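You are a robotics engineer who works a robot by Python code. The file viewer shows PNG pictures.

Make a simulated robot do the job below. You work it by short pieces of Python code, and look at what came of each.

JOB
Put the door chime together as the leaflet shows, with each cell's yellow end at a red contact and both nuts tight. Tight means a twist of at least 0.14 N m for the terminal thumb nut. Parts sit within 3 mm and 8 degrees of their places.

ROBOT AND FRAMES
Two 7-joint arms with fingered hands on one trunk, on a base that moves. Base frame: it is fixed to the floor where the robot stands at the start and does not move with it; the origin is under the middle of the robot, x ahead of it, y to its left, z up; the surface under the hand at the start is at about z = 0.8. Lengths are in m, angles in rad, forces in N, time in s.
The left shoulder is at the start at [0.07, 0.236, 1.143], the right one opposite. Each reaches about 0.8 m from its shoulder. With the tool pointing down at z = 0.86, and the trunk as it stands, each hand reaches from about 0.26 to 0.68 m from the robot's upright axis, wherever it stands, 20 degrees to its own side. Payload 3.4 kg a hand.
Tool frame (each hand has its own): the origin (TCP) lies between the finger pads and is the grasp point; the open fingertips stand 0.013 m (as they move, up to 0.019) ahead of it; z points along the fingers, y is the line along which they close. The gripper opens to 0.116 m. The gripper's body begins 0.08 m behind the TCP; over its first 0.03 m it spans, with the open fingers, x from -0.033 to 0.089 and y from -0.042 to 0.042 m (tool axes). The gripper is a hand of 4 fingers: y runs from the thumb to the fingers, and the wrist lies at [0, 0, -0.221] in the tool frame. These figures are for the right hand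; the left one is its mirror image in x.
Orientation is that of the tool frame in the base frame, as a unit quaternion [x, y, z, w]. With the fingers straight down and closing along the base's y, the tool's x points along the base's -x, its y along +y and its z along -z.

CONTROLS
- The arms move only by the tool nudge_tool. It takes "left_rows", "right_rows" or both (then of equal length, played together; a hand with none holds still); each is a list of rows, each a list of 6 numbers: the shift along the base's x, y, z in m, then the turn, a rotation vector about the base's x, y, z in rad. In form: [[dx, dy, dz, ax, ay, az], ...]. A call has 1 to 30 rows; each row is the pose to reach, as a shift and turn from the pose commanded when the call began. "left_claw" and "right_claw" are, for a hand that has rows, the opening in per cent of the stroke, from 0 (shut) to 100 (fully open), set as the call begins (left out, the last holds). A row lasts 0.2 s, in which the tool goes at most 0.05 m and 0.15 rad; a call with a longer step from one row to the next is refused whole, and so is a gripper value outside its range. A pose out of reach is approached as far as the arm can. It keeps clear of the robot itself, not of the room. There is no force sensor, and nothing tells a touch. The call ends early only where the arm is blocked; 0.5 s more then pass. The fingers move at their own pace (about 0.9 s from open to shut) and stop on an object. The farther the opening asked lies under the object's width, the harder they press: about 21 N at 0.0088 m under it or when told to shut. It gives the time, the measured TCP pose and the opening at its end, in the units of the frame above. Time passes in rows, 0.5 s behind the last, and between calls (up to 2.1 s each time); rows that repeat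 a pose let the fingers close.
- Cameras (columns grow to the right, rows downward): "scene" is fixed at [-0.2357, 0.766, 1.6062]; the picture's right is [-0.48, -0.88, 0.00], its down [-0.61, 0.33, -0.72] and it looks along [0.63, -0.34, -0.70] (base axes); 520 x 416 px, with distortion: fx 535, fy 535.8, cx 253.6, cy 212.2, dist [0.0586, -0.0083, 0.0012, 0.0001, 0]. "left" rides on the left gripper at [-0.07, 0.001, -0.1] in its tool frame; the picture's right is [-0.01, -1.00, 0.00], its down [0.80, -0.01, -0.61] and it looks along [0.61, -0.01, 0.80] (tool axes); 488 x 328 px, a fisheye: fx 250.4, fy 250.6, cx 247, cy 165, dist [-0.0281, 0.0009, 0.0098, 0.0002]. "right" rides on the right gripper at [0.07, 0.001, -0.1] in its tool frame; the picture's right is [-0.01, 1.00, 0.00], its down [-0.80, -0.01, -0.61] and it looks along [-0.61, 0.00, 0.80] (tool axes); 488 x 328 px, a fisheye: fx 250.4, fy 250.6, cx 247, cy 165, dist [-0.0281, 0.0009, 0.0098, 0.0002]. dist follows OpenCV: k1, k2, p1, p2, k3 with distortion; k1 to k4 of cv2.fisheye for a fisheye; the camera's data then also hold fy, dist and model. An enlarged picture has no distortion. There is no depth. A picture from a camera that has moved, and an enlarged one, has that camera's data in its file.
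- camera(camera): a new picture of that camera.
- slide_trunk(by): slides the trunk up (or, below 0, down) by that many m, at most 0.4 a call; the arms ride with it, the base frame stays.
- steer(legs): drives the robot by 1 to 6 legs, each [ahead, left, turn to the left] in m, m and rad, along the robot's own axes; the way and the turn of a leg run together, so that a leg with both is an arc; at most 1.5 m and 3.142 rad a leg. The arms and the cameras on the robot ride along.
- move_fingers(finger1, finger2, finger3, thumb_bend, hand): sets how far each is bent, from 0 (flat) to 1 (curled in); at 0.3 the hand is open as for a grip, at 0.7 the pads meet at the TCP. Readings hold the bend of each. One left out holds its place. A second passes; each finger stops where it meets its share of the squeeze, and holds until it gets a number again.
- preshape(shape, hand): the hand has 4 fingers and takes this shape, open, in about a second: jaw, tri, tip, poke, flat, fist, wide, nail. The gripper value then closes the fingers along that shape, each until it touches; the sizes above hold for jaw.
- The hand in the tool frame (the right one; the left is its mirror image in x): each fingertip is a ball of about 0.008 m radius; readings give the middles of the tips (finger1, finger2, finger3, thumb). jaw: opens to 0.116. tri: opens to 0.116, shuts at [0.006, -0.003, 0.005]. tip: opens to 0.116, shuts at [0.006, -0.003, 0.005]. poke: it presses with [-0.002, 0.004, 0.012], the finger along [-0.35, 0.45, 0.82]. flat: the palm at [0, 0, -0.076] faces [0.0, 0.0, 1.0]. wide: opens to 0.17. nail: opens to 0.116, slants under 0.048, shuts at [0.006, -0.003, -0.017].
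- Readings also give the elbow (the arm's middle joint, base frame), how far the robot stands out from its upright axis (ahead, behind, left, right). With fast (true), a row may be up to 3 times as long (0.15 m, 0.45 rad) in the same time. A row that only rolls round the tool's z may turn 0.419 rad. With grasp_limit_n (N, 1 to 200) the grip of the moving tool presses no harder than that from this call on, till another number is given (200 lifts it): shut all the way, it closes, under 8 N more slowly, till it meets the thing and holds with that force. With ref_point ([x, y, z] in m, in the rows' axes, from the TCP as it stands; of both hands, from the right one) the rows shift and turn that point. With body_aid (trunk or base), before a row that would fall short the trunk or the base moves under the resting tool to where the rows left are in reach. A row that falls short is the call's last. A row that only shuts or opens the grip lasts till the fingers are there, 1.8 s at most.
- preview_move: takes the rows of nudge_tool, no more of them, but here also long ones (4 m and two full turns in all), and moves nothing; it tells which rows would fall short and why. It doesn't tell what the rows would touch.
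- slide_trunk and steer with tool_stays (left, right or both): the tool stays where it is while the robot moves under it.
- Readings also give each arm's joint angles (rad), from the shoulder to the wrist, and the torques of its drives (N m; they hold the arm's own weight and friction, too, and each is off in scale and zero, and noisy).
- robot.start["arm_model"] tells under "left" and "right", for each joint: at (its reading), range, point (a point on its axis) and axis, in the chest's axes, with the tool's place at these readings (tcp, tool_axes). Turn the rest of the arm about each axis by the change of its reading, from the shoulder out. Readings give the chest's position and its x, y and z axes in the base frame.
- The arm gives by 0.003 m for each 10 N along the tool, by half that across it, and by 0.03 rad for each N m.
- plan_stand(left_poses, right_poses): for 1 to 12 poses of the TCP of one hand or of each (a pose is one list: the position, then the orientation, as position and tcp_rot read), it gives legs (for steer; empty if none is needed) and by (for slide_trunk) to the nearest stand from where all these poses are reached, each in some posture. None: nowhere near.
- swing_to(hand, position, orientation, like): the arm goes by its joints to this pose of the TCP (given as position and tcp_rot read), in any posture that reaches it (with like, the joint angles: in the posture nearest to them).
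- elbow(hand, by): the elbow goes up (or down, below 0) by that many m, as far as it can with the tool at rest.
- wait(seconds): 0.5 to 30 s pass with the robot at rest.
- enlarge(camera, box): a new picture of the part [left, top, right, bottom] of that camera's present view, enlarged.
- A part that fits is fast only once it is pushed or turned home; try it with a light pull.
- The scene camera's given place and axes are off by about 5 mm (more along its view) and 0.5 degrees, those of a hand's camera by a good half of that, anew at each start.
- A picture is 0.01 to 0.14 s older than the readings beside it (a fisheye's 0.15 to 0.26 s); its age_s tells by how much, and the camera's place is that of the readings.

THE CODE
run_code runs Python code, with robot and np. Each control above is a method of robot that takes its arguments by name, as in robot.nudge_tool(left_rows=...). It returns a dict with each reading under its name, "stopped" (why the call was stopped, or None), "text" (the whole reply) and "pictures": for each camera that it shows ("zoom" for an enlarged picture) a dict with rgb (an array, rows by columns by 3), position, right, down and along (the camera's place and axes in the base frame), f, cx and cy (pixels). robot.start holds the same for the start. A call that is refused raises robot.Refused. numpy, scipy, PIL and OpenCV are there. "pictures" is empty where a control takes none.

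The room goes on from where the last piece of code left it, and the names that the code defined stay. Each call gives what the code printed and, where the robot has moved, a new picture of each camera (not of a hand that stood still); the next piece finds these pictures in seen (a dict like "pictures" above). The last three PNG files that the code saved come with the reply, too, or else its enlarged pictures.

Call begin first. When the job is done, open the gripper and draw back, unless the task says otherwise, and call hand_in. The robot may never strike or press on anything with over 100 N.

Request:
begin()

```text
The code runs in /workdir/runs/start0.
time_s: 0.0
left_position: [0.3061, 0.4738, 1.1423]
left_tcp_rot: [0.0, 1.0, -0.001, -0.001]
left_width: 0.1161
left_shape: jaw
left_bend: [0.3, 0.3, 0.3, 0.3]
left_fingertips: [[-0.0196, 0.0662, 0.0054], [0.0189, 0.0661, 0.0051], [0.0187, -0.0662, 0.0062], [-0.019, -0.0662, 0.0044]]
left_joint angles: [0.716, 1.95, -0.225, 1.827, -1.129, 1.977, -1.4]
left_joint torques: [2.36, 7.67, 4.94, -0.91, 0.18, 0.06, 0.05]
left_elbow: [0.0289, 0.4921, 1.2355]
right_position: [0.5179, 0.0743, 1.0589]
right_tcp_rot: [0.0, 1.0, 0.0, 0.0]
right_width: 0.1159
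right_shape: jaw
right_bend: [0.3, 0.3, 0.3, 0.3]
right_fingertips: [[0.0192, 0.0659, 0.0048], [-0.0188, 0.0662, 0.0042], [-0.0196, -0.0658, 0.005], [0.019, -0.0659, 0.0053]]
right_joint angles: [1.778, -0.201, -1.365, 0.742, -1.552, 1.829, 2.538]
right_joint torques: [10.36, 2.93, 4.69, 0.49, -0.14, -0.01, -0.01]
right_elbow: [0.3263, -0.1566, 1.2023]
trunk travel left (down, up): [-0.65, 0.29]
robot x, y, heading: [0.0011, 0.0007, 0.003]
stands out: [0.568, 0.263, 0.56, 0.296]
chest position: [0.0018, 0.0024, 1.1438]
chest axes: [[1.0, 0.0, -0.0022], [0.0, 1.0, -0.002], [0.0022, 0.002, 1.0]]
at 0 s; pictures: scene, right, left
```

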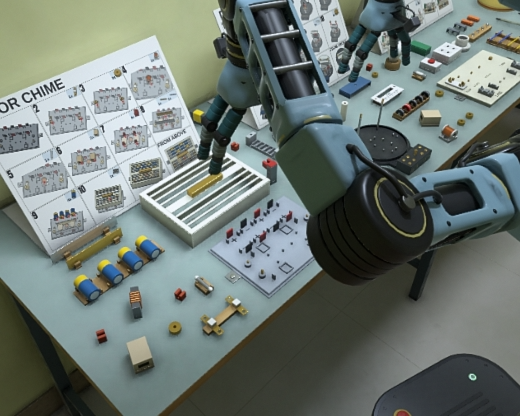

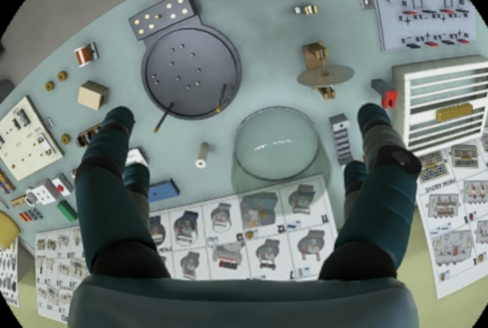

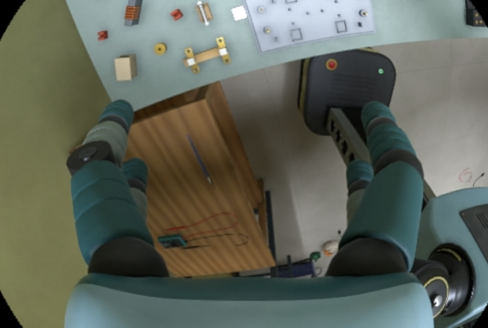

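```python
from PIL import Image
print(robot.start.keys())
print({k:v for k,v in robot.start.items() if k not in ('pictures','text')})
for c,p in robot.start['pictures'].items():
    print(c,{k:v for k,v in p.items() if k!='rgb'})
r=robot.enlarge(camera='scene',box=[0,30,210,260])
print(r['text']); print(r['pictures']['zoom']['rgb'].shape)
Image.fromarray(r['pictures']['zoom']['rgb']).save('a.png')
r=robot.enlarge(camera='scene',box=[50,220,270,400])
Image.fromarray(r['pictures']['zoom']['rgb']).save('b.png')
r=robot.enlarge(camera='scene',box=[130,130,330,310])
Image.fromarray(r['pictures']['zoom']['rgb']).save('c.png')
```

```text
dict_keys(['stopped', 'text', 'time_s', 'left_position', 'left_tcp_rot', 'left_width', 'left_shape', 'left_bend', 'left_fingertips', 'left_joint angles', 'left_joint torques', 'left_elbow', 'right_position', 'right_tcp_rot', 'right_width', 'right_shape', 'right_bend', 'right_fingertips', 'right_joint angles', 'right_joint torques', 'right_elbow', 'trunk travel left (down, up)', 'robot x, y, heading', 'stands out', 'chest position', 'chest axes', 'pictures', 'arm_model'])
{'stopped': None, 'time_s': 0.0, 'left_position': [0.3061, 0.4738, 1.1423], 'left_tcp_rot': [0.0, 1.0, -0.001, -0.001], 'left_width': 0.1161, 'left_shape': 'jaw', 'left_bend': [0.3, 0.3, 0.3, 0.3], 'left_fingertips': [[-0.0196, 0.0662, 0.0054], [0.0189, 0.0661, 0.0051], [0.0187, -0.0662, 0.0062], [-0.019, -0.0662, 0.0044]], 'left_joint angles': [0.716, 1.95, -0.225, 1.827, -1.129, 1.977, -1.4], 'left_joint torques': [2.36, 7.67, 4.94, -0.91, 0.18, 0.06, 0.05], 'left_elbow': [0.0289, 0.4921, 1.2355], 'right_position': [0.5179, 0.0743, 1.0589], 'right_tcp_rot': [0.0, 1.0, 0.0, 0.0], 'right_width': 0.1159, 'right_shape': 'jaw', 'right_bend': [0.3, 0.3, 0.3, 0.3], 'right_fingertips':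 [[0.0192, 0.0659, 0.0048], [-0.0188, 0.0662, 0.0042], [-0.0196, -0.0658, 0.005], [0.019, -0.0659, 0.0053]], 'right_joint angles': [1.778, -0.201, -1.365, 0.742, -1.552, 1.829, 2.538], 'right_joint torques': [10.36, 2.93, 4.69, 0.49, -0.14, -0.01, -0.01], 'right_elbow': [0.3263, -0.1566, 1.2023], 'trunk travel left (down, up)': [-0.65, 0.29], 'robot x, y, heading': [0.0011, 0.0007, 0.003], 'stands out': [0.568, 0.263, 0.56, 0.296], 'chest position': [0.0018, 0.0024, 1.1438], 'chest axes': [[1.0, 0.0, -0.0022], [0.0, 1.0, -0.002], [0.0022, 0.002, 1.0]], 'arm_model': {'left': {'at': [0.71558, 1.95006, -0.22462, 1.82788, -1.12923, 1.97728, -1.39993], 'range': [[-1.15192, 2.96706], [-0.40143, 2.56563], [-2.56563, 2.56563], [0.03491, 2.51327], [-2.86234, 2.86234], [-2.00713, 2.00713], [-3.00197, 3.00197]], 'point': [[0.0675, 0.1669, 0.0006], [0.0675, 0.2338, 0.0007], [0.0475, 0.3099, 0.0238], [0.0258, 0.49, 0.0914], [0.1132, 0.5011, 0.1414], [0.2997, 0.4686, 0.2236], [0.2999, 0.4687, 0.1686]], 'axis': [[0.0, -1.0, -0.002], [0.7532, -0.0013, 0.6578], [0.2435, -0.9284, -0.2808], [0.4279, 0.3626, -0.8279], [-0.9037, 0.1573, -0.3981], [0.1701, 0.9854, 0.0033], [-0.0035, -0.0028, 1.0]], 'slides': [False, False, False, False, False, False, False], 'tcp': [0.3005, 0.4692, 0.0022], 'tool_axes': [[-1.0, 0.0001, -0.0035], [0.0001, 1.0, 0.0028], [0.0035, 0.0028, -1.0]]}, 'right': {'at': [1.77832, -0.20124, -1.36555, 0.74229, -1.55195, 1.82823, 2.53753], 'range': [[-1.15192, 2.96706], [-0.40143, 2.56563], [-2.56563, 2.56563], [0.03491, 2.51327], [-2.86234, 2.86234], [-2.00713, 2.00713], [-3.00197, 3.00197]], 'point': [[0.0675, -0.1715, -0.0001], [0.0675, -0.2384, -0.0002], [0.1461, -0.222, 0.0165], [0.3229, -0.1564, 0.0602], [0.3996, -0.0955, 0.086], [0.5128, 0.0686, 0.1395], [0.513, 0.0688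, 0.0845]], 'axis': [[0.0, -1.0, -0.002], [0.2081, 0.002, -0.9781], [0.9584, 0.1995, 0.2043], [-0.1639, -0.2017, 0.9656], [0.5482, 0.7952, 0.2591], [-0.8231, 0.5679, -0.0016], [0.0039, 0.0029, -1.0]], 'slides': [False, False, False, False, False, False, False], 'tcp': [0.5136, 0.0692, -0.082], 'tool_axes': [[-1.0, -0.0001, -0.0039], [-0.0001, 1.0, 0.0029], [0.0039, 0.0029, -1.0]]}}}
scene {'position': array([-0.2357,  0.766 ,  1.6062]), 'right': array([-0.4798, -0.8774,  0.    ]), 'down': array([-0.6122,  0.3348, -0.7163]), 'along': array([ 0.6285, -0.3437, -0.6978]), 'f': 535.0, 'cx': 253.6, 'cy': 212.2, 'fy': 535.8, 'dist': array([ 0.0586, -0.0083,  0.0012,  0.0001,  0.    ]), 'model': 'radial', 'age_s': 0.066}
right {'position': array([0.4491, 0.0724, 1.1592]), 'right': array([0.0087, 1.    , 0.    ]), 'down': array([ 0.7951, -0.0068,  0.6063]), 'along': array([ 0.6064, -0.0052, -0.7952]), 'f': 250.4, 'cx': 247.0, 'cy': 165.0, 'fy': 250.6, 'dist': array([-0.0281,  0.0009,  0.0098,  0.0002]), 'model': 'fisheye', 'age_s': 0.186}
left {'position': array([0.3743, 0.4735, 1.2418]), 'right': array([ 0.0096, -1.    ,  0.0022]), 'down': array([-0.7942, -0.0063,  0.6076]), 'along': array([-0.6075, -0.0076, -0.7942]), 'f': 250.4, 'cx': 247.0, 'cy': 165.0, 'fy': 250.6, 'dist': array([-0.0281,  0.0009,  0.0098,  0.0002]), 'model': 'fisheye', 'age_s': 0.174}
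1.83 times; it has an f, cx and cy of its own
(417, 520, 3)
at 0 s; pictures: a.png, b.png, c.png
```

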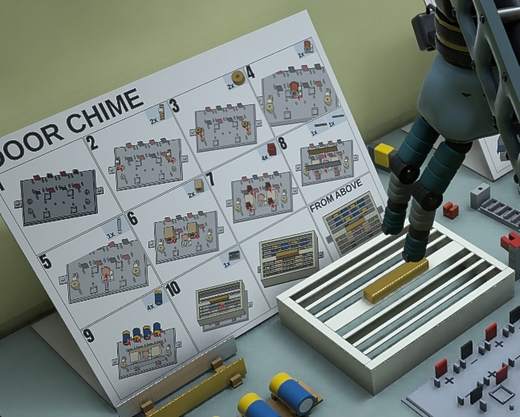

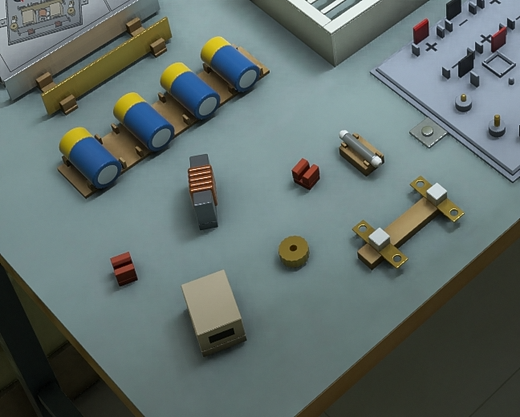

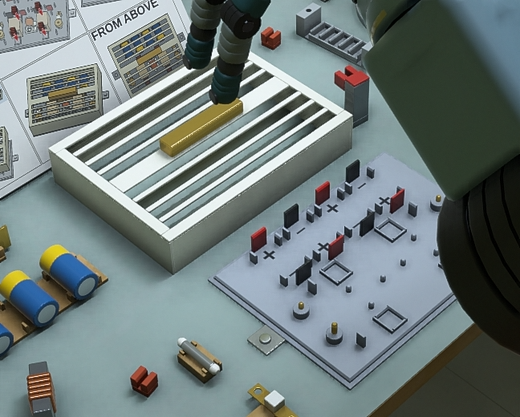

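```python
def zoom(cam,box,name=None,scale=1):
    r=robot.enlarge(camera=cam,box=[int(b) for b in box])
    p=r['pictures']['zoom']
    if name:
        im=Image.fromarray(p['rgb'])
        if scale!=1: im=im.resize((int(im.width*scale),int(im.height*scale)),Image.LANCZOS)
        im.save(name)
    return p
p=zoom('scene',[0,100,86,169],'a.png',2)
p=zoom('scene',[48,75,134,144],'b.png',2)
p=zoom('scene',[100,50,186,119],'c.png',2)
```

```text
at 0 s; pictures: a.png, b.png, c.png
```

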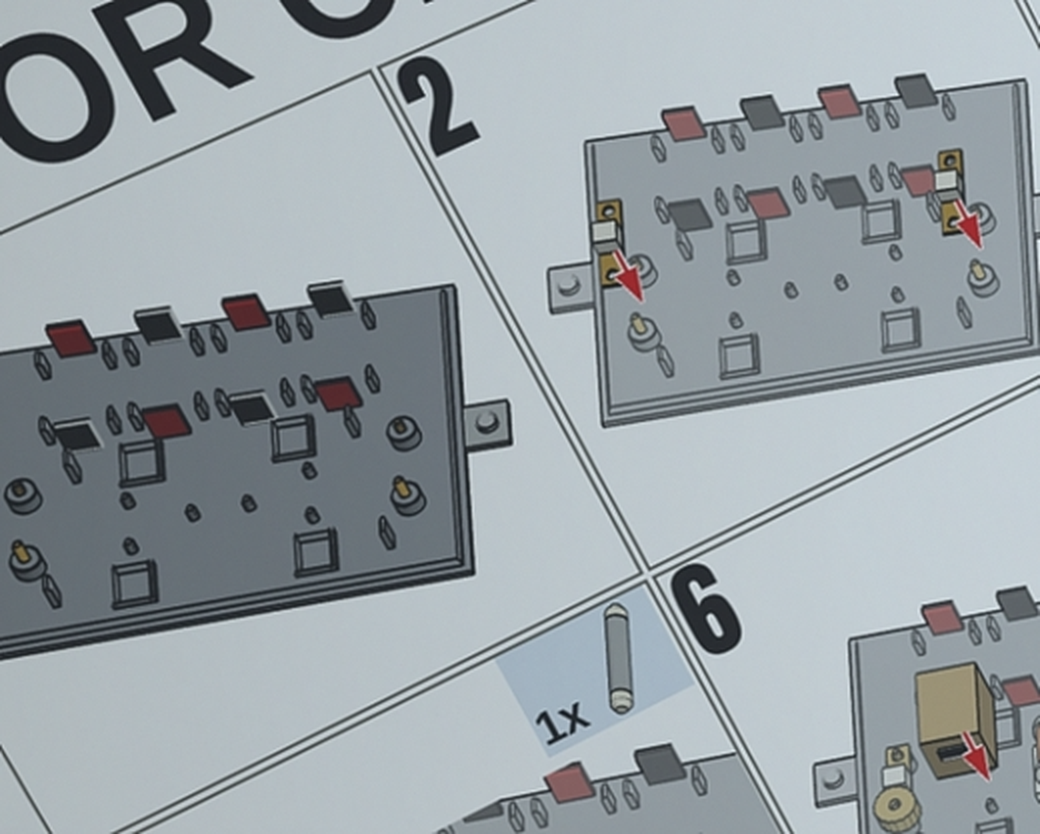

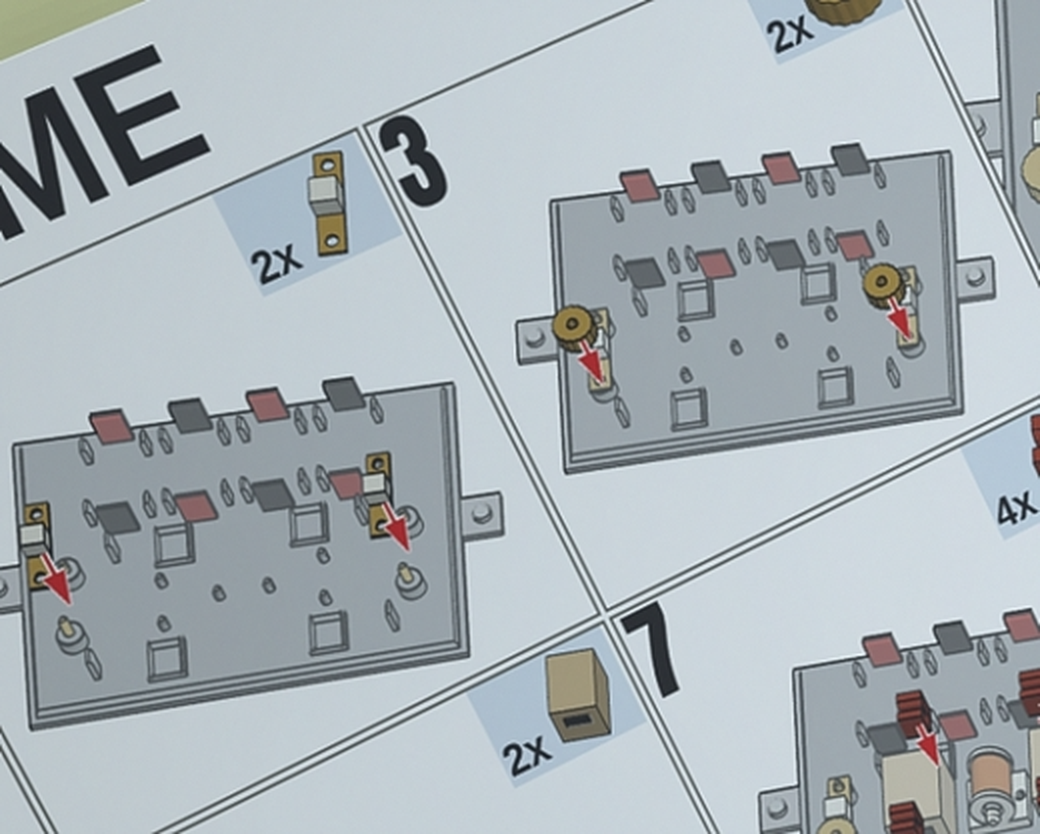

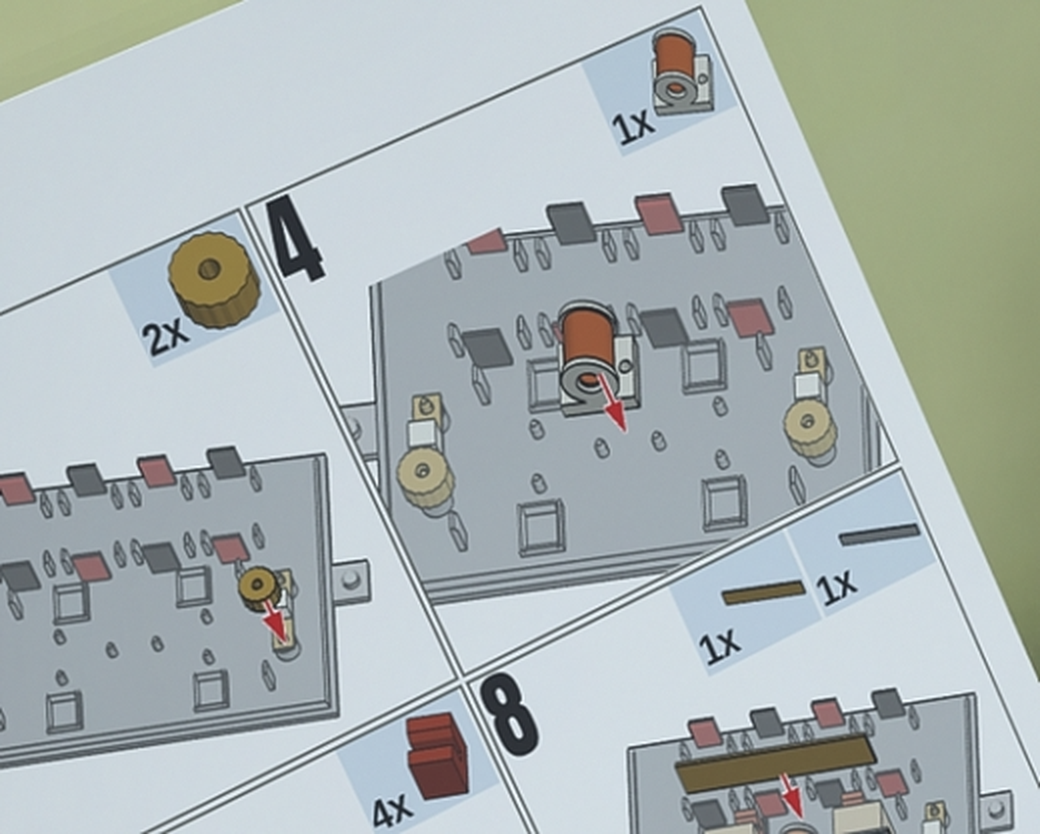

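```python
p=zoom('scene',[10,145,96,214],'a.png',2)
p=zoom('scene',[58,120,144,189],'b.png',2)
p=zoom('scene',[110,92,196,161],'c.png',2)
```

```text
at 0 s; pictures: a.png, b.png, c.png
```

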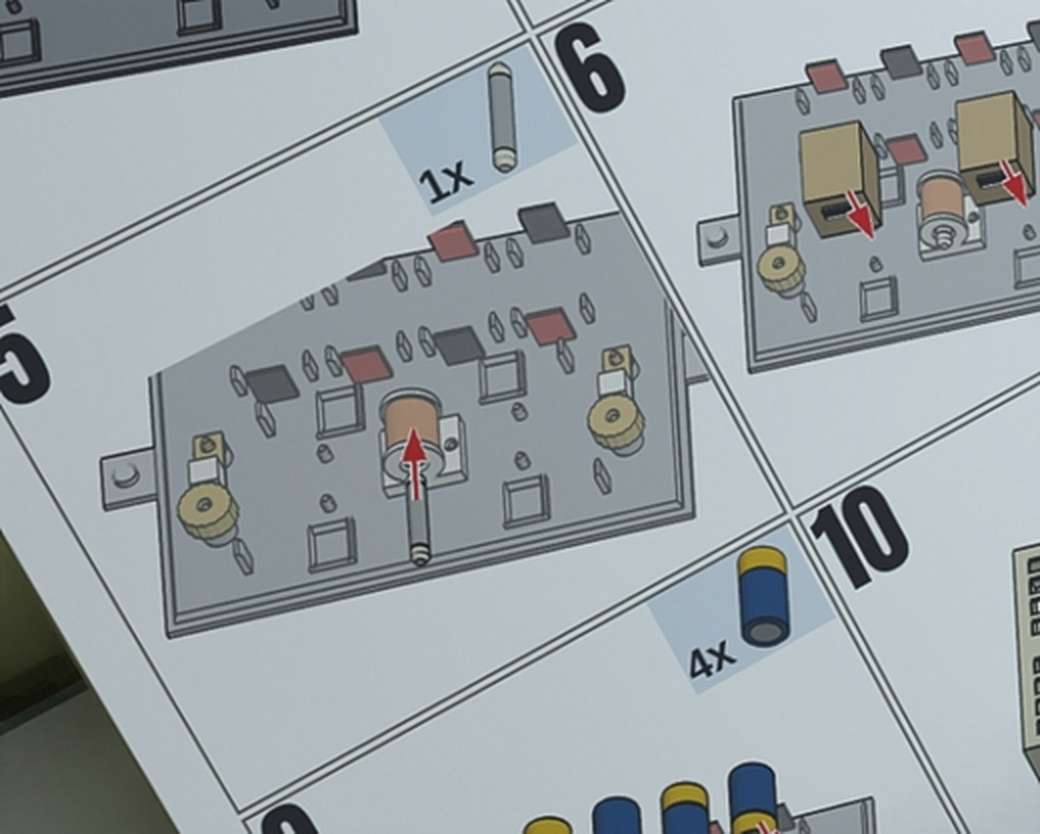

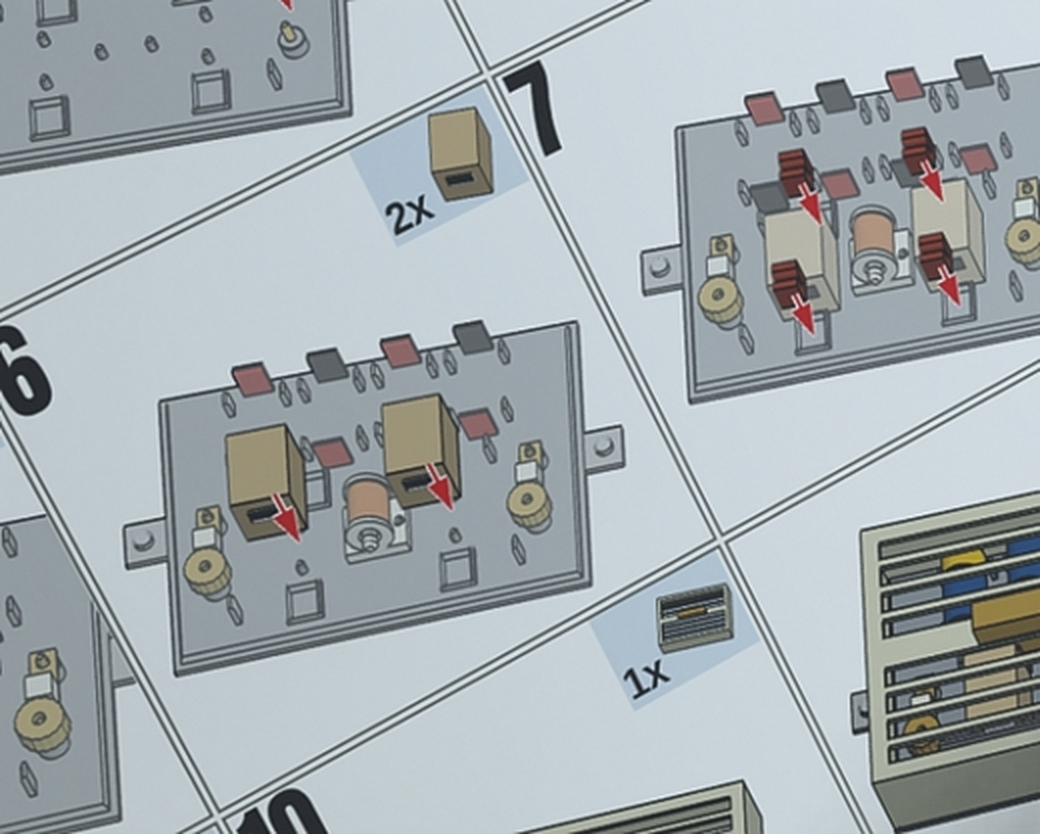

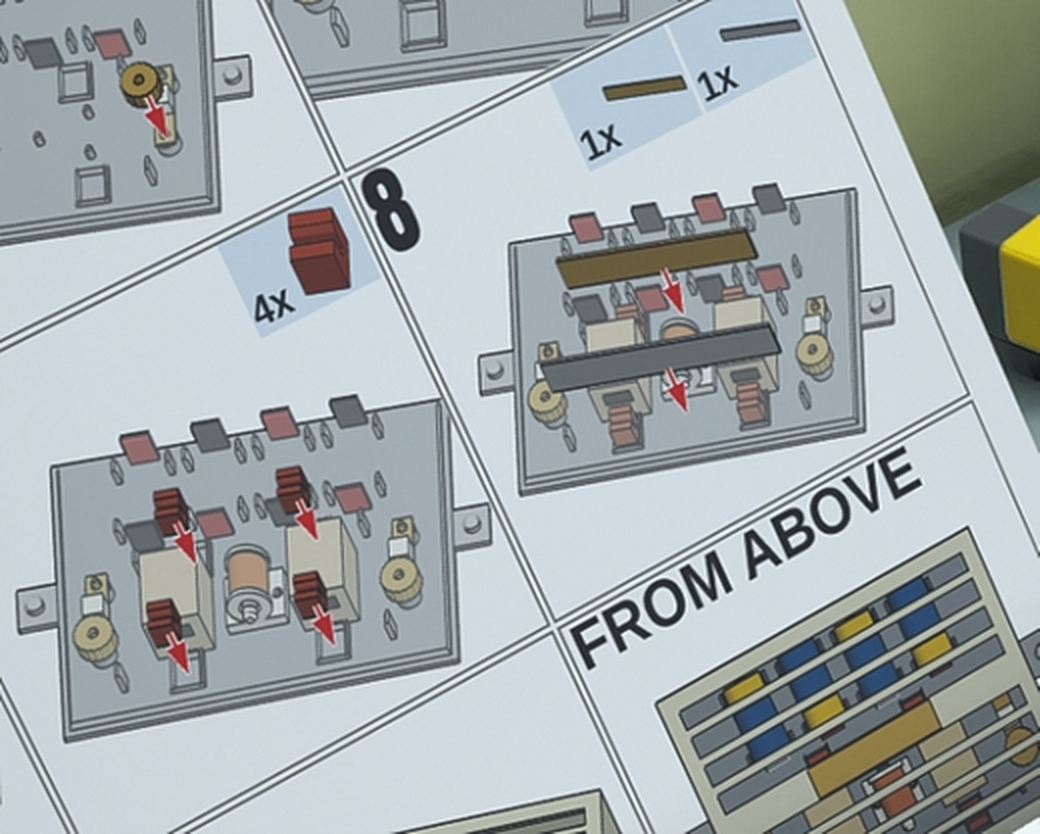

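```python
p=zoom('scene',[30,185,116,254],'a.png',2)
p=zoom('scene',[85,155,171,224],'b.png',2)
p=zoom('scene',[130,125,216,194],'c.png',2)
```

```text
at 0 s; pictures: a.png, b.png, c.png
```

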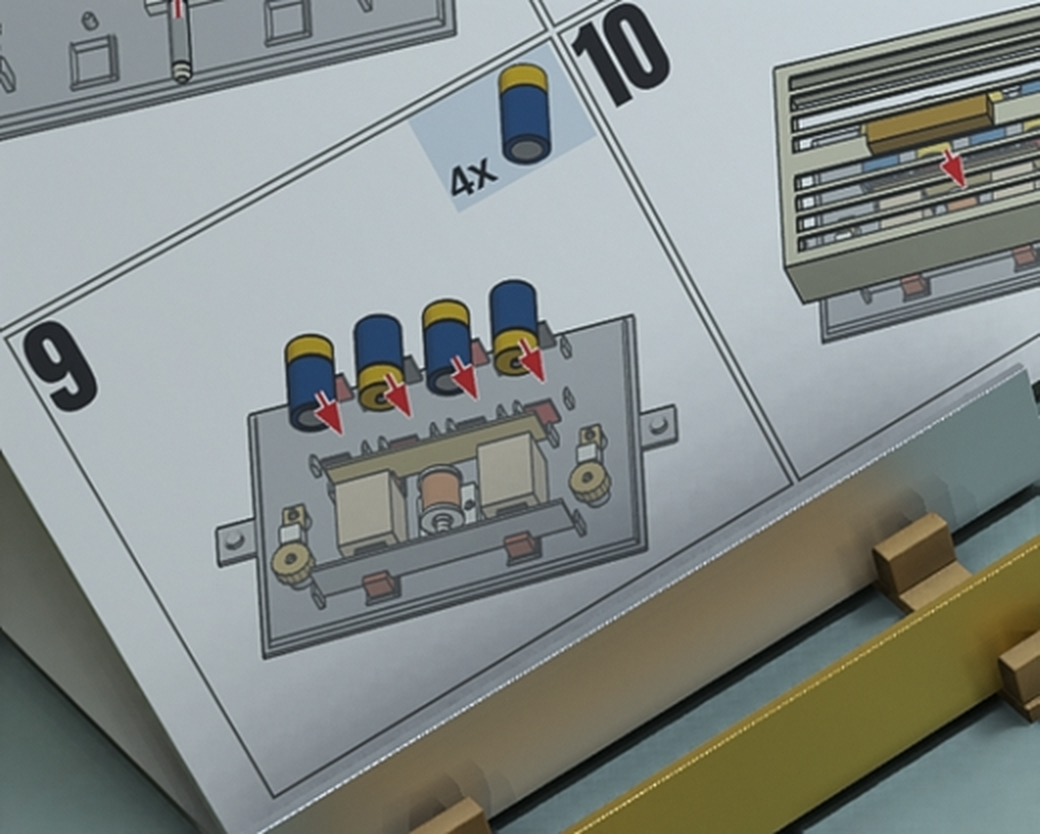

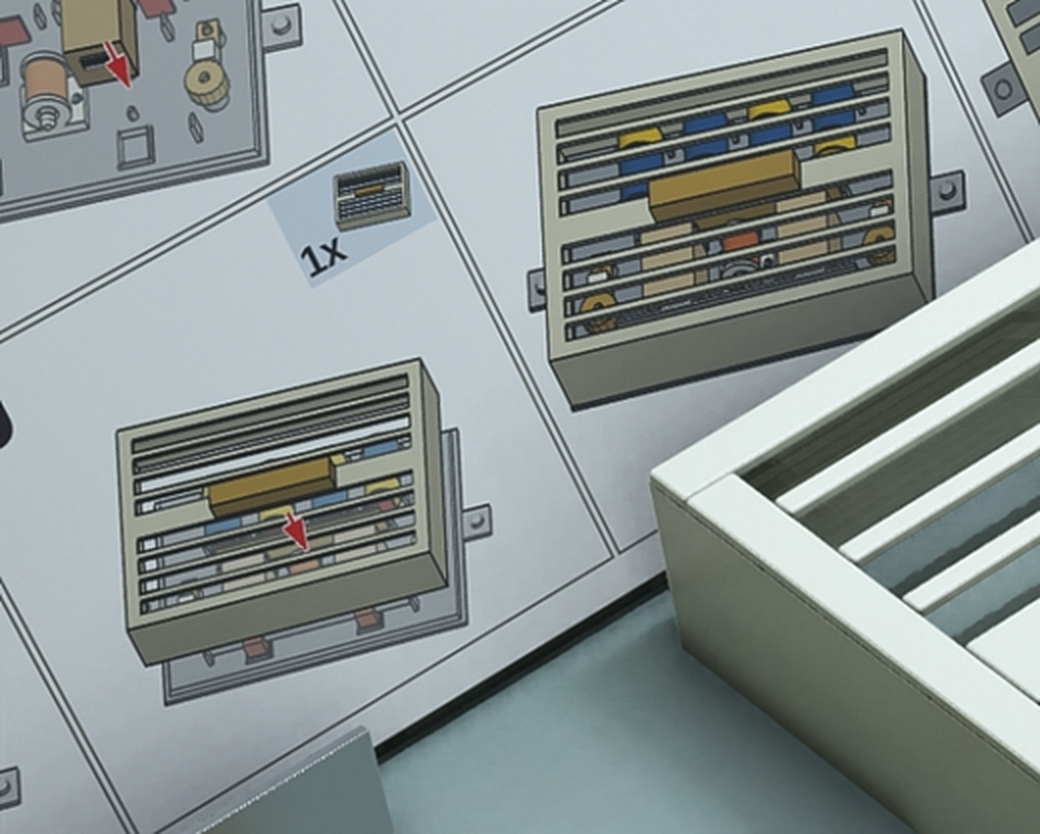

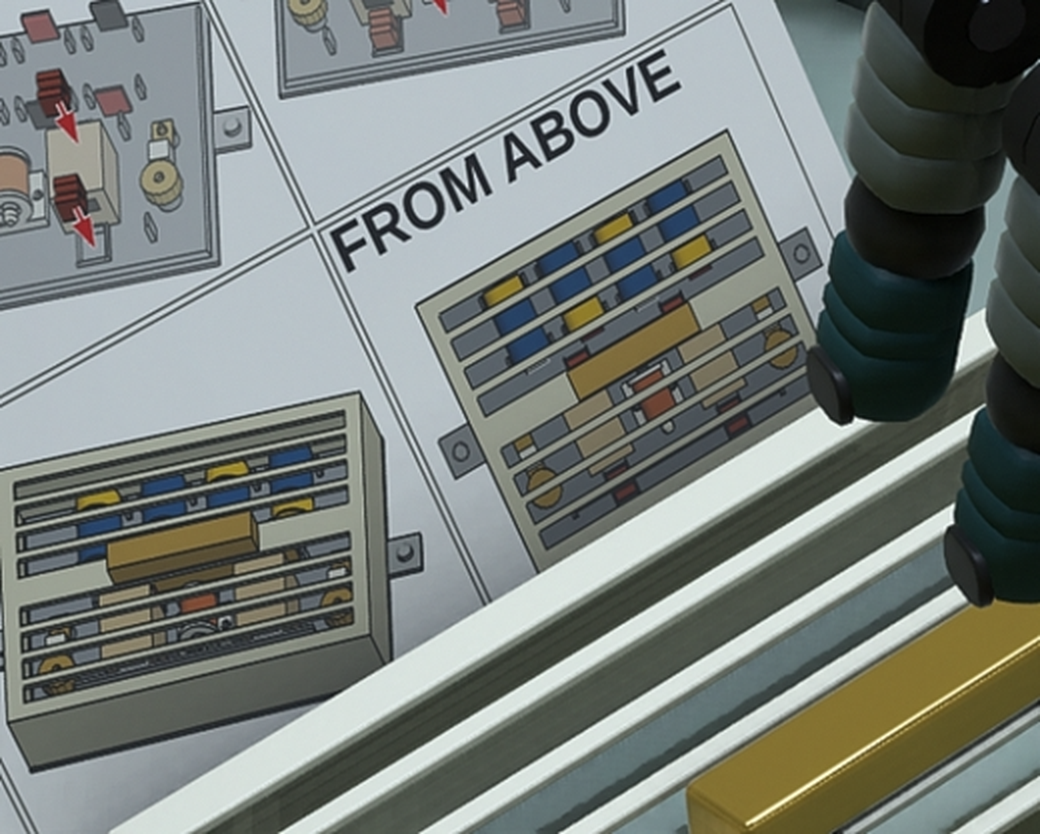

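```python
import cv2, time
from scipy.spatial.transform import Rotation as Rot
np.set_printoptions(precision=4,suppress=True,linewidth=160)
def camR(p):
    R=np.array([p['right'],p['down'],p['along']],float)
    u,s,vt=np.linalg.svd(R); return u@vt
def proj(p,P):
    P=np.asarray(P,float); sh=P.shape[:-1]; P=P.reshape(-1,3)
    c=(P-np.array(p['position']))@camR(p).T
    fx=p['f']; fy=p.get('fy',fx); d=p.get('dist',None); m=p.get('model',None)
    if m=='fisheye':
        r=np.hypot(c[:,0],c[:,1]); th=np.arctan2(r,c[:,2])
        td=th*(1+d[0]*th**2+d[1]*th**4+d[2]*th**6+d[3]*th**8)
        s=td/np.maximum(r,1e-12); x=c[:,0]*s; y=c[:,1]*s
    else:
        x=c[:,0]/c[:,2]; y=c[:,1]/c[:,2]
        if d is not None and m is not None:
            r2=x*x+y*y; k=1+d[0]*r2+d[1]*r2**2+d[4]*r2**3
            x,y=x*k+2*d[2]*x*y+d[3]*(r2+2*x*x), y*k+d[2]*(r2+2*y*y)+2*d[3]*x*y
    return np.stack([fx*x+p['cx'],fy*y+p['cy']],-1).reshape(sh+(2,))
def ray(p,uv):
    uv=np.asarray(uv,float).reshape(-1,1,2)
    fx=p['f']; fy=p.get('fy',fx); d=p.get('dist',None); m=p.get('model',None)
    K=np.array([[fx,0,p['cx']],[0,fy,p['cy']],[0,0,1]])
    if m=='fisheye':
        x=(uv[:,0,0]-p['cx'])/fx; y=(uv[:,0,1]-p['cy'])/fy; td=np.hypot(x,y); th=td.copy()
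        for i in range(20):
            th=td/(1+d[0]*th**2+d[1]*th**4+d[2]*th**6+d[3]*th**8)
        s=np.sin(th)/np.maximum(td,1e-12); v=np.stack([x*s,y*s,np.cos(th)],-1)
    else:
        n=cv2.undistortPoints(uv,K,np.array(d,float) if (d is not None and m is not None) else None)[:,0]
        v=np.c_[n,np.ones(len(n))]
    v=v@camR(p); return v/np.linalg.norm(v,axis=1,keepdims=True)
def onz(p,uv,z):
    v=ray(p,uv); o=np.array(p['position']); t=(z-o[2])/v[:,2]
    return (o+v*t[:,None]).squeeze()
def tri(obs):
    A=np.zeros((3,3)); b=np.zeros(3)
    for p,uv in obs:
        v=ray(p,uv)[0]; M=np.eye(3)-np.outer(v,v); A+=M; b+=M@np.array(p['position'])
    X=np.linalg.solve(A,b)
    return X,[np.round(proj(p,X)-np.array(uv),1) for p,uv in obs]
def topmap(p,x0,x1,y0,y1,z,res=0.001):
    xs=np.arange(x1,x0,-res); ys=np.arange(y1,y0,-res)
    X,Y=np.meshgrid(xs,ys,indexing='ij')
    P=np.stack([X,Y,np.full_like(X,z)],-1)
    uv=proj(p,P).astype(np.float32)
    im=cv2.remap(p['rgb'],uv[...,0],uv[...,1],cv2.INTER_CUBIC)
    return im
def grid(im,x1,y1,res,step):
    im=im.copy()
    h,w=im.shape[:2]
    for x in np.arange(np.floor(x1/step)*step,x1-h*res,-step):
        r=int(round((x1-x)/res)); cv2.line(im,(0,r),(12,r),(255,0,0),1); cv2.putText(im,'%.2f'%x,(14,r+4),0,0.4,(255,0,0),1)
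    for y in np.arange(np.floor(y1/step)*step,y1-w*res,-step):
        c=int(round((y1-y)/res)); cv2.line(im,(c,0),(c,12),(255,0,0),1); cv2.putText(im,'%.2f'%y,(c-14,24),0,0.4,(255,0,0),1)
    return im
S0=robot.start['pictures']
for c,n in (('scene','a'),('right','b'),('left','c')):
    Image.fromarray(grid(topmap(S0[c],0.1,0.95,-0.2,0.95,0.8),0.95,0.95,0.001,0.1)).save(n+'.png')
```

```text
at 0 s; pictures: a.png, b.png, c.png
```

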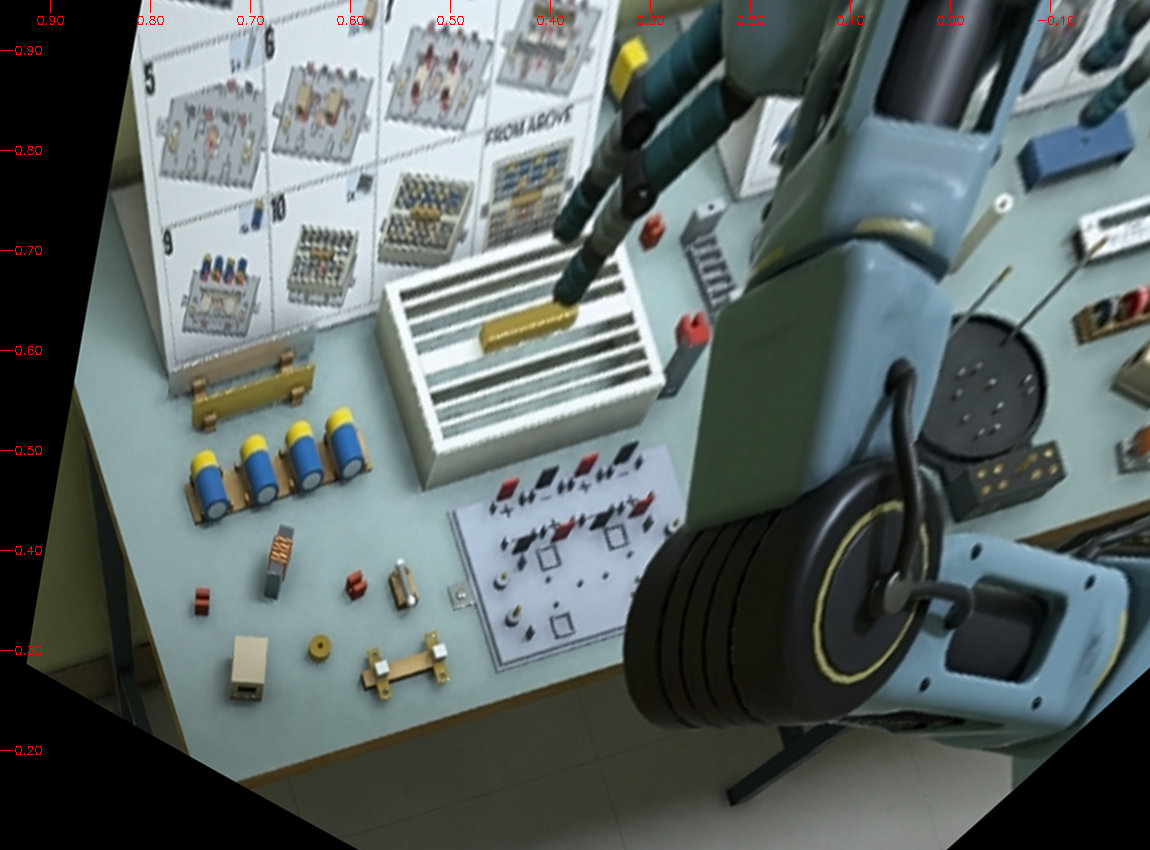

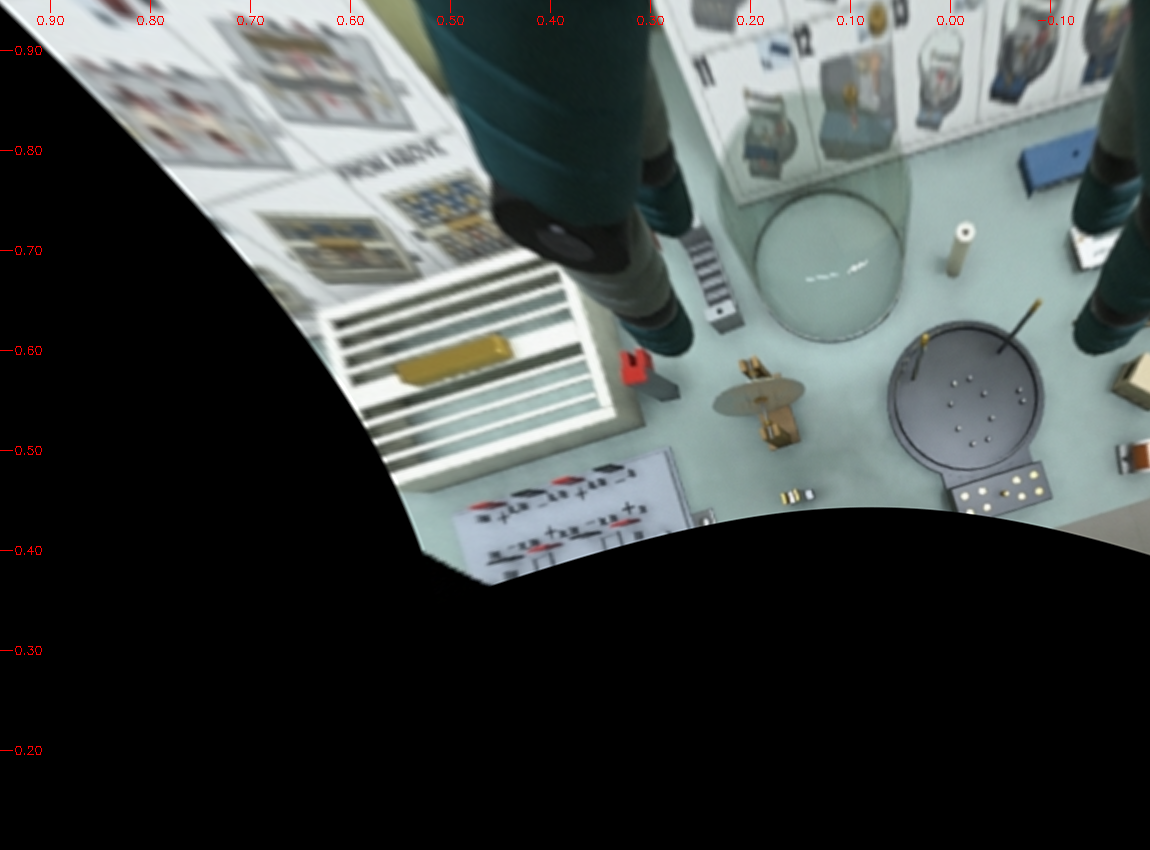

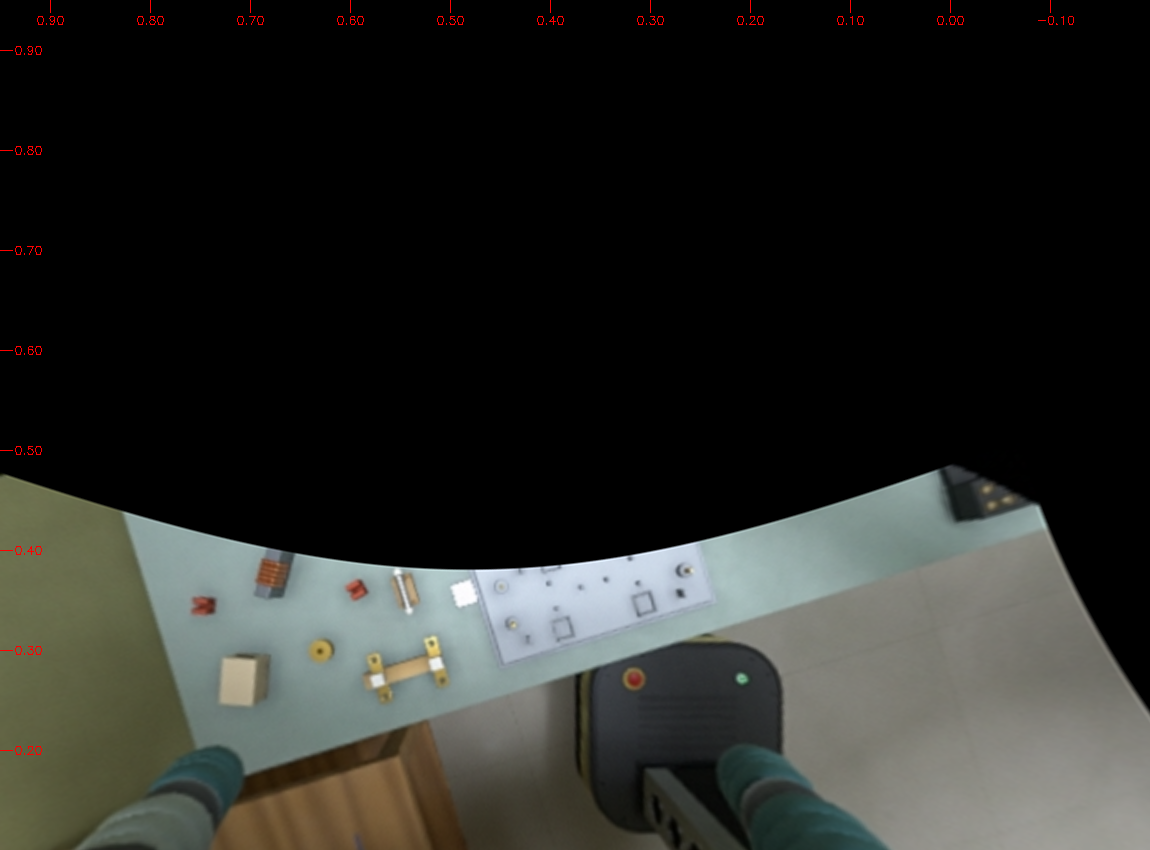

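```python
p=zoom('scene',[340,0,520,170],'a.png',2)
p=zoom('right',[0,20,170,240],'b.png',2)
p=zoom('right',[250,0,430,180],'c.png',2)
```

```text
at 0 s; pictures: a.png, b.png, c.png
```

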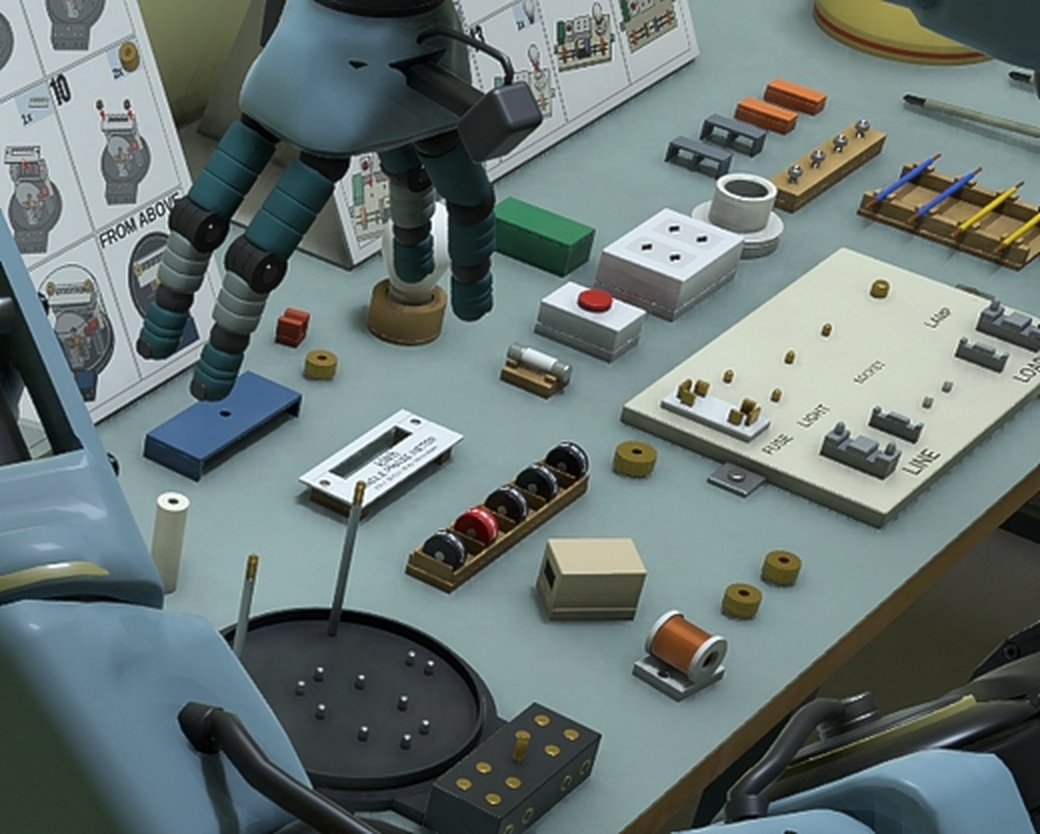

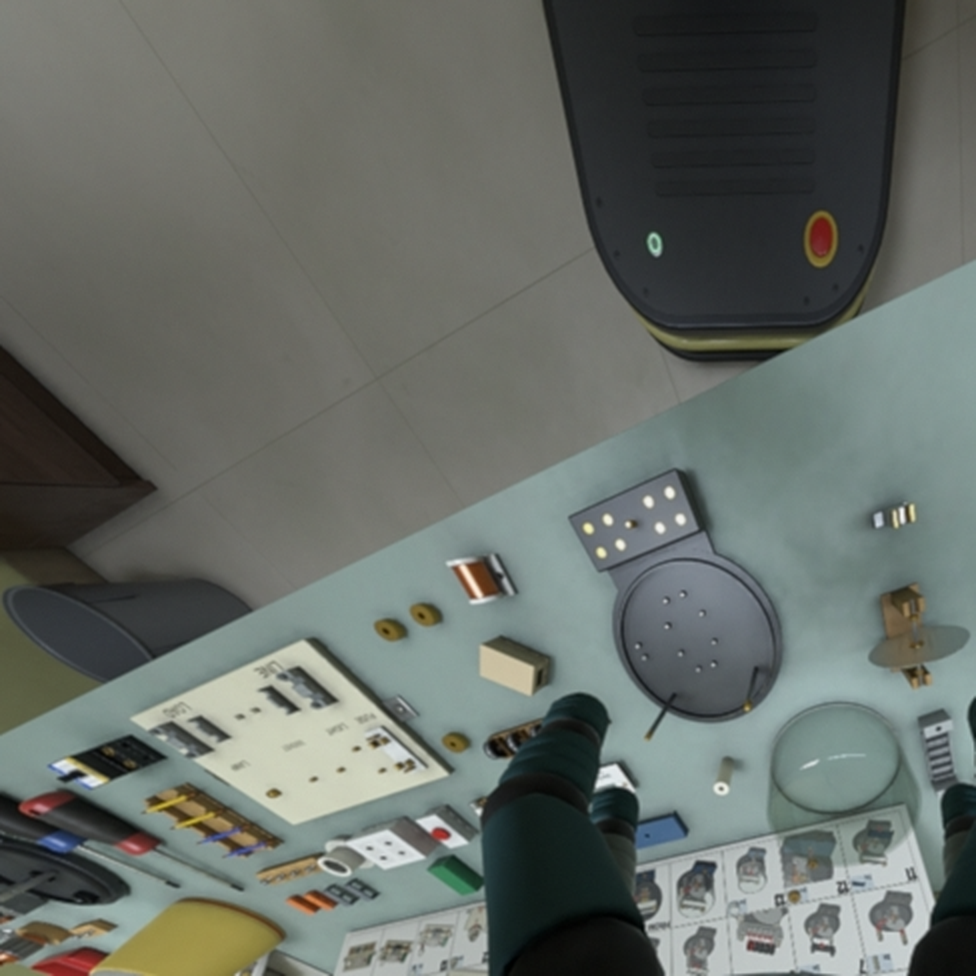

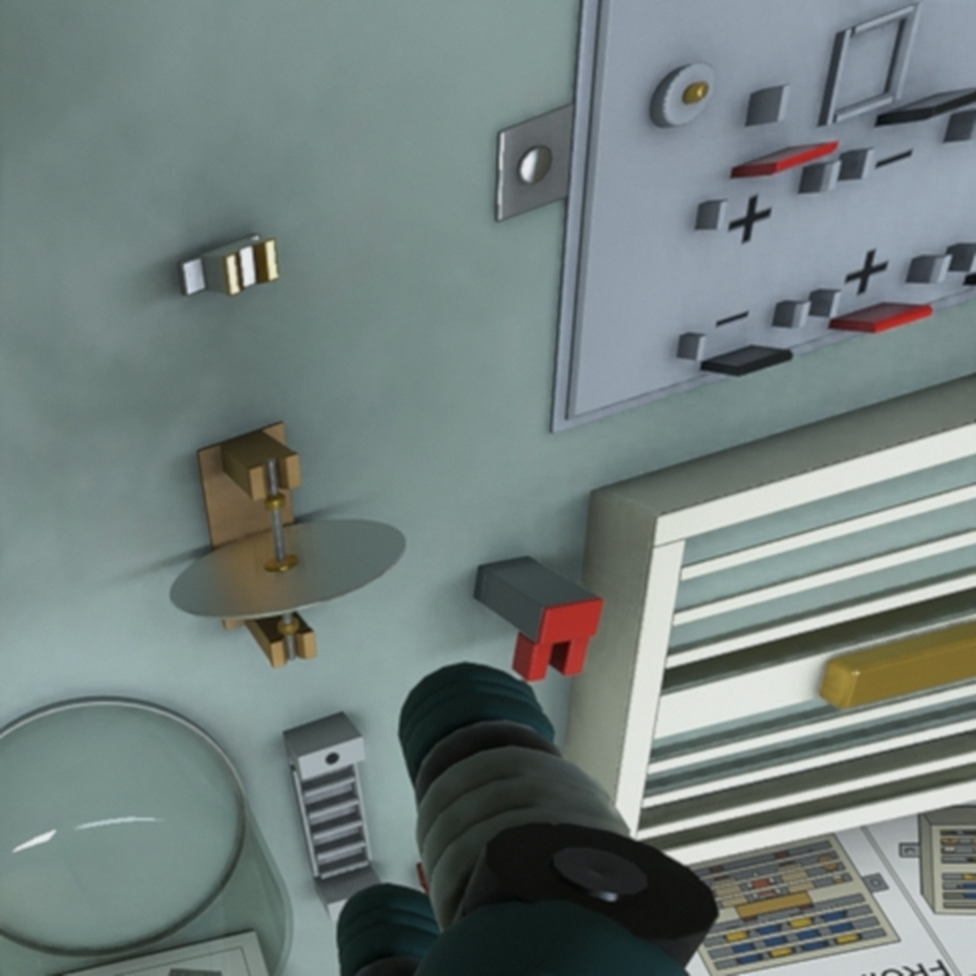

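```python
LAST={}
def upd(r):
    global LAST
    if 'left_position' in r: LAST=r
    if r.get('stopped'): print('STOPPED:',r['stopped'])
    return r
upd(robot.start)
Z=[0,0,0,0,0,0]
ims=[]
for sh in ['tip','tri','nail']:
    r=upd(robot.preshape(shape=sh,hand='left'))
    print(sh,r['left_width'],r['left_bend'],r['left_fingertips'])
    row=[]
    for c in (40,20,0):
        r=upd(robot.nudge_tool(left_rows=[Z]*2,left_claw=c))
        print('  ',c,r['time_s'],r['left_width'],r['left_bend'],r['left_fingertips'],r['left_position'],list(r['pictures'].keys()))
        row.append(robot.camera(camera='left')['pictures']['left']['rgb'])
    ims.append(np.hstack(row))
Image.fromarray(np.vstack(ims)).save('a.png')
print(r['text'])
```

```text
tip 0.1161 [0.3, 0.3, 0.3, 0.3] [[-0.0196, 0.0662, 0.0054], [0.0189, 0.0661, 0.0051], [0.0187, -0.0662, 0.0062], [-0.019, -0.0662, 0.0044]]
   40 3.5 0.0458 [0.54, 0.54, 0.54, 0.54] [[-0.0183, 0.031, 0.0052], [0.0192, 0.0307, 0.005], [0.0192, -0.0307, 0.0045], [-0.0197, -0.0313, 0.0041]] [0.3047, 0.4721, 1.1436] []
   20 4.9 0.0227 [0.63, 0.63, 0.63, 0.62] [[-0.0193, 0.0189, 0.0051], [0.0187, 0.0189, 0.0053], [0.0187, -0.0189, 0.0051], [-0.0185, -0.0188, 0.0035]] [0.3047, 0.4721, 1.1436] []
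   0 6.7 0.0 [0.71, 0.71, 0.71, 0.71] [[-0.019, 0.0054, 0.0046], [0.0194, 0.0054, 0.0041], [0.0181, -0.0048, 0.0041], [-0.0185, -0.004, 0.004]] [0.3047, 0.4721, 1.1436] []
tri 0.1147 [0.35, 0.35, 0.35, 0.3] [[-0.0191, 0.0583, 0.0076], [0.0192, 0.0588, 0.0075], [0.0193, -0.0591, 0.0075], [-0.0187, -0.0619, 0.0058]]
   40 9.4 0.0464 [0.55, 0.54, 0.54, 0.54] [[-0.0188, 0.03, 0.0037], [0.0196, 0.0315, 0.0041], [0.0189, -0.0311, 0.0042], [-0.0191, -0.0318, 0.0051]] [0.3047, 0.4721, 1.1436] []
   20 11.1 0.0222 [0.62, 0.62, 0.62, 0.62] [[-0.0188, 0.0189, 0.0045], [0.0193, 0.0184, 0.0059], [0.0191, -0.0187, 0.0047], [-0.0192, -0.0188, 0.0059]] [0.3047, 0.4721, 1.1436] []
   0 12.7 0.0001 [0.71, 0.71, 0.71, 0.7] [[-0.0191, 0.0063, 0.0031], [0.0188, 0.004, 0.0054], [0.019, -0.0053, 0.0056], [-0.0195, -0.0039, 0.0038]] [0.3047, 0.4721, 1.1436] []
nail 0.1138 [0.35, 0.32, 0.32, 0.31] [[-0.0188, 0.0587, 0.0074], [0.0191, 0.0633, 0.006], [0.0198, -0.0635, 0.0058], [-0.0192, -0.061, 0.0059]]
   40 15.5 0.0459 [0.59, 0.6, 0.6, 0.48] [[-0.0191, 0.0266, -0.0141], [0.0192, 0.0273, -0.0146], [0.0189, -0.0265, -0.0142], [-0.0189, -0.0282, -0.0136]] [0.3047, 0.4721, 1.1436] []
   20 16.6 0.0232 [0.67, 0.68, 0.68, 0.48] [[-0.0193, 0.0193, -0.0178], [0.0197, 0.0184, -0.0178], [0.0187, -0.0194, -0.0179], [-0.018, -0.0198, -0.0172]] [0.3047, 0.4721, 1.1436] []
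   0 18.4 0.0003 [0.77, 0.77, 0.77, 0.57] [[-0.0187, 0.0065, -0.0177], [0.0183, 0.005, -0.0195], [0.0187, -0.0054, -0.0192], [-0.0193, -0.0043, -0.0175]] [0.3047, 0.4721, 1.1436] []
time_s: 18.4
left_position: [0.3047, 0.4721, 1.1436]
left_tcp_rot: [0.0, 1.0, -0.001, -0.001]
left_width: 0.0003
left_shape: nail
left_bend: [0.77, 0.77, 0.77, 0.57]
left_fingertips: [[-0.0187, 0.0065, -0.0177], [0.0183, 0.005, -0.0195], [0.0187, -0.0054, -0.0192], [-0.0193, -0.0043, -0.0175]]
left_joint angles: [0.723, 1.953, -0.229, 1.833, -1.124, 1.979, -1.398]
left_joint torques: [2.36, 7.73, 4.85, -0.7, 0.17, 0.03, 0.05]
left_elbow: [0.0273, 0.4927, 1.2357]
right_position: [0.5181, 0.0741, 1.0587]
right_tcp_rot: [0.0, 1.0, 0.0, -0.001]
right_width: 0.1159
right_shape: jaw
right_bend: [0.3, 0.3, 0.3, 0.3]
right_fingertips: [[0.0192, 0.0659, 0.0048], [-0.0188, 0.0662, 0.0042], [-0.0196, -0.0658, 0.005], [0.019, -0.0659, 0.0053]]
right_joint angles: [1.778, -0.202, -1.367, 0.738, -1.552, 1.829, 2.534]
right_joint torques: [10.46, 3.31, 4.21, 0.55, -0.22, 0.03, -0.06]
right_elbow: [0.3255, -0.1573, 1.2041]
left joints allow a turn about the tool's z of: [1.571, -4.712]
trunk travel left (down, up): [-0.65, 0.29]
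robot x, y, heading: [0.0011, 0.0007, 0.003]
stands out: [0.568, 0.263, 0.56, 0.296]
chest position: [0.0018, 0.0024, 1.1438]
chest axes: [[1.0, 0.0, -0.0022], [0.0, 1.0, -0.002], [0.0022, 0.002, 1.0]]
at 18 s; pictures: scene, left, a.png
```

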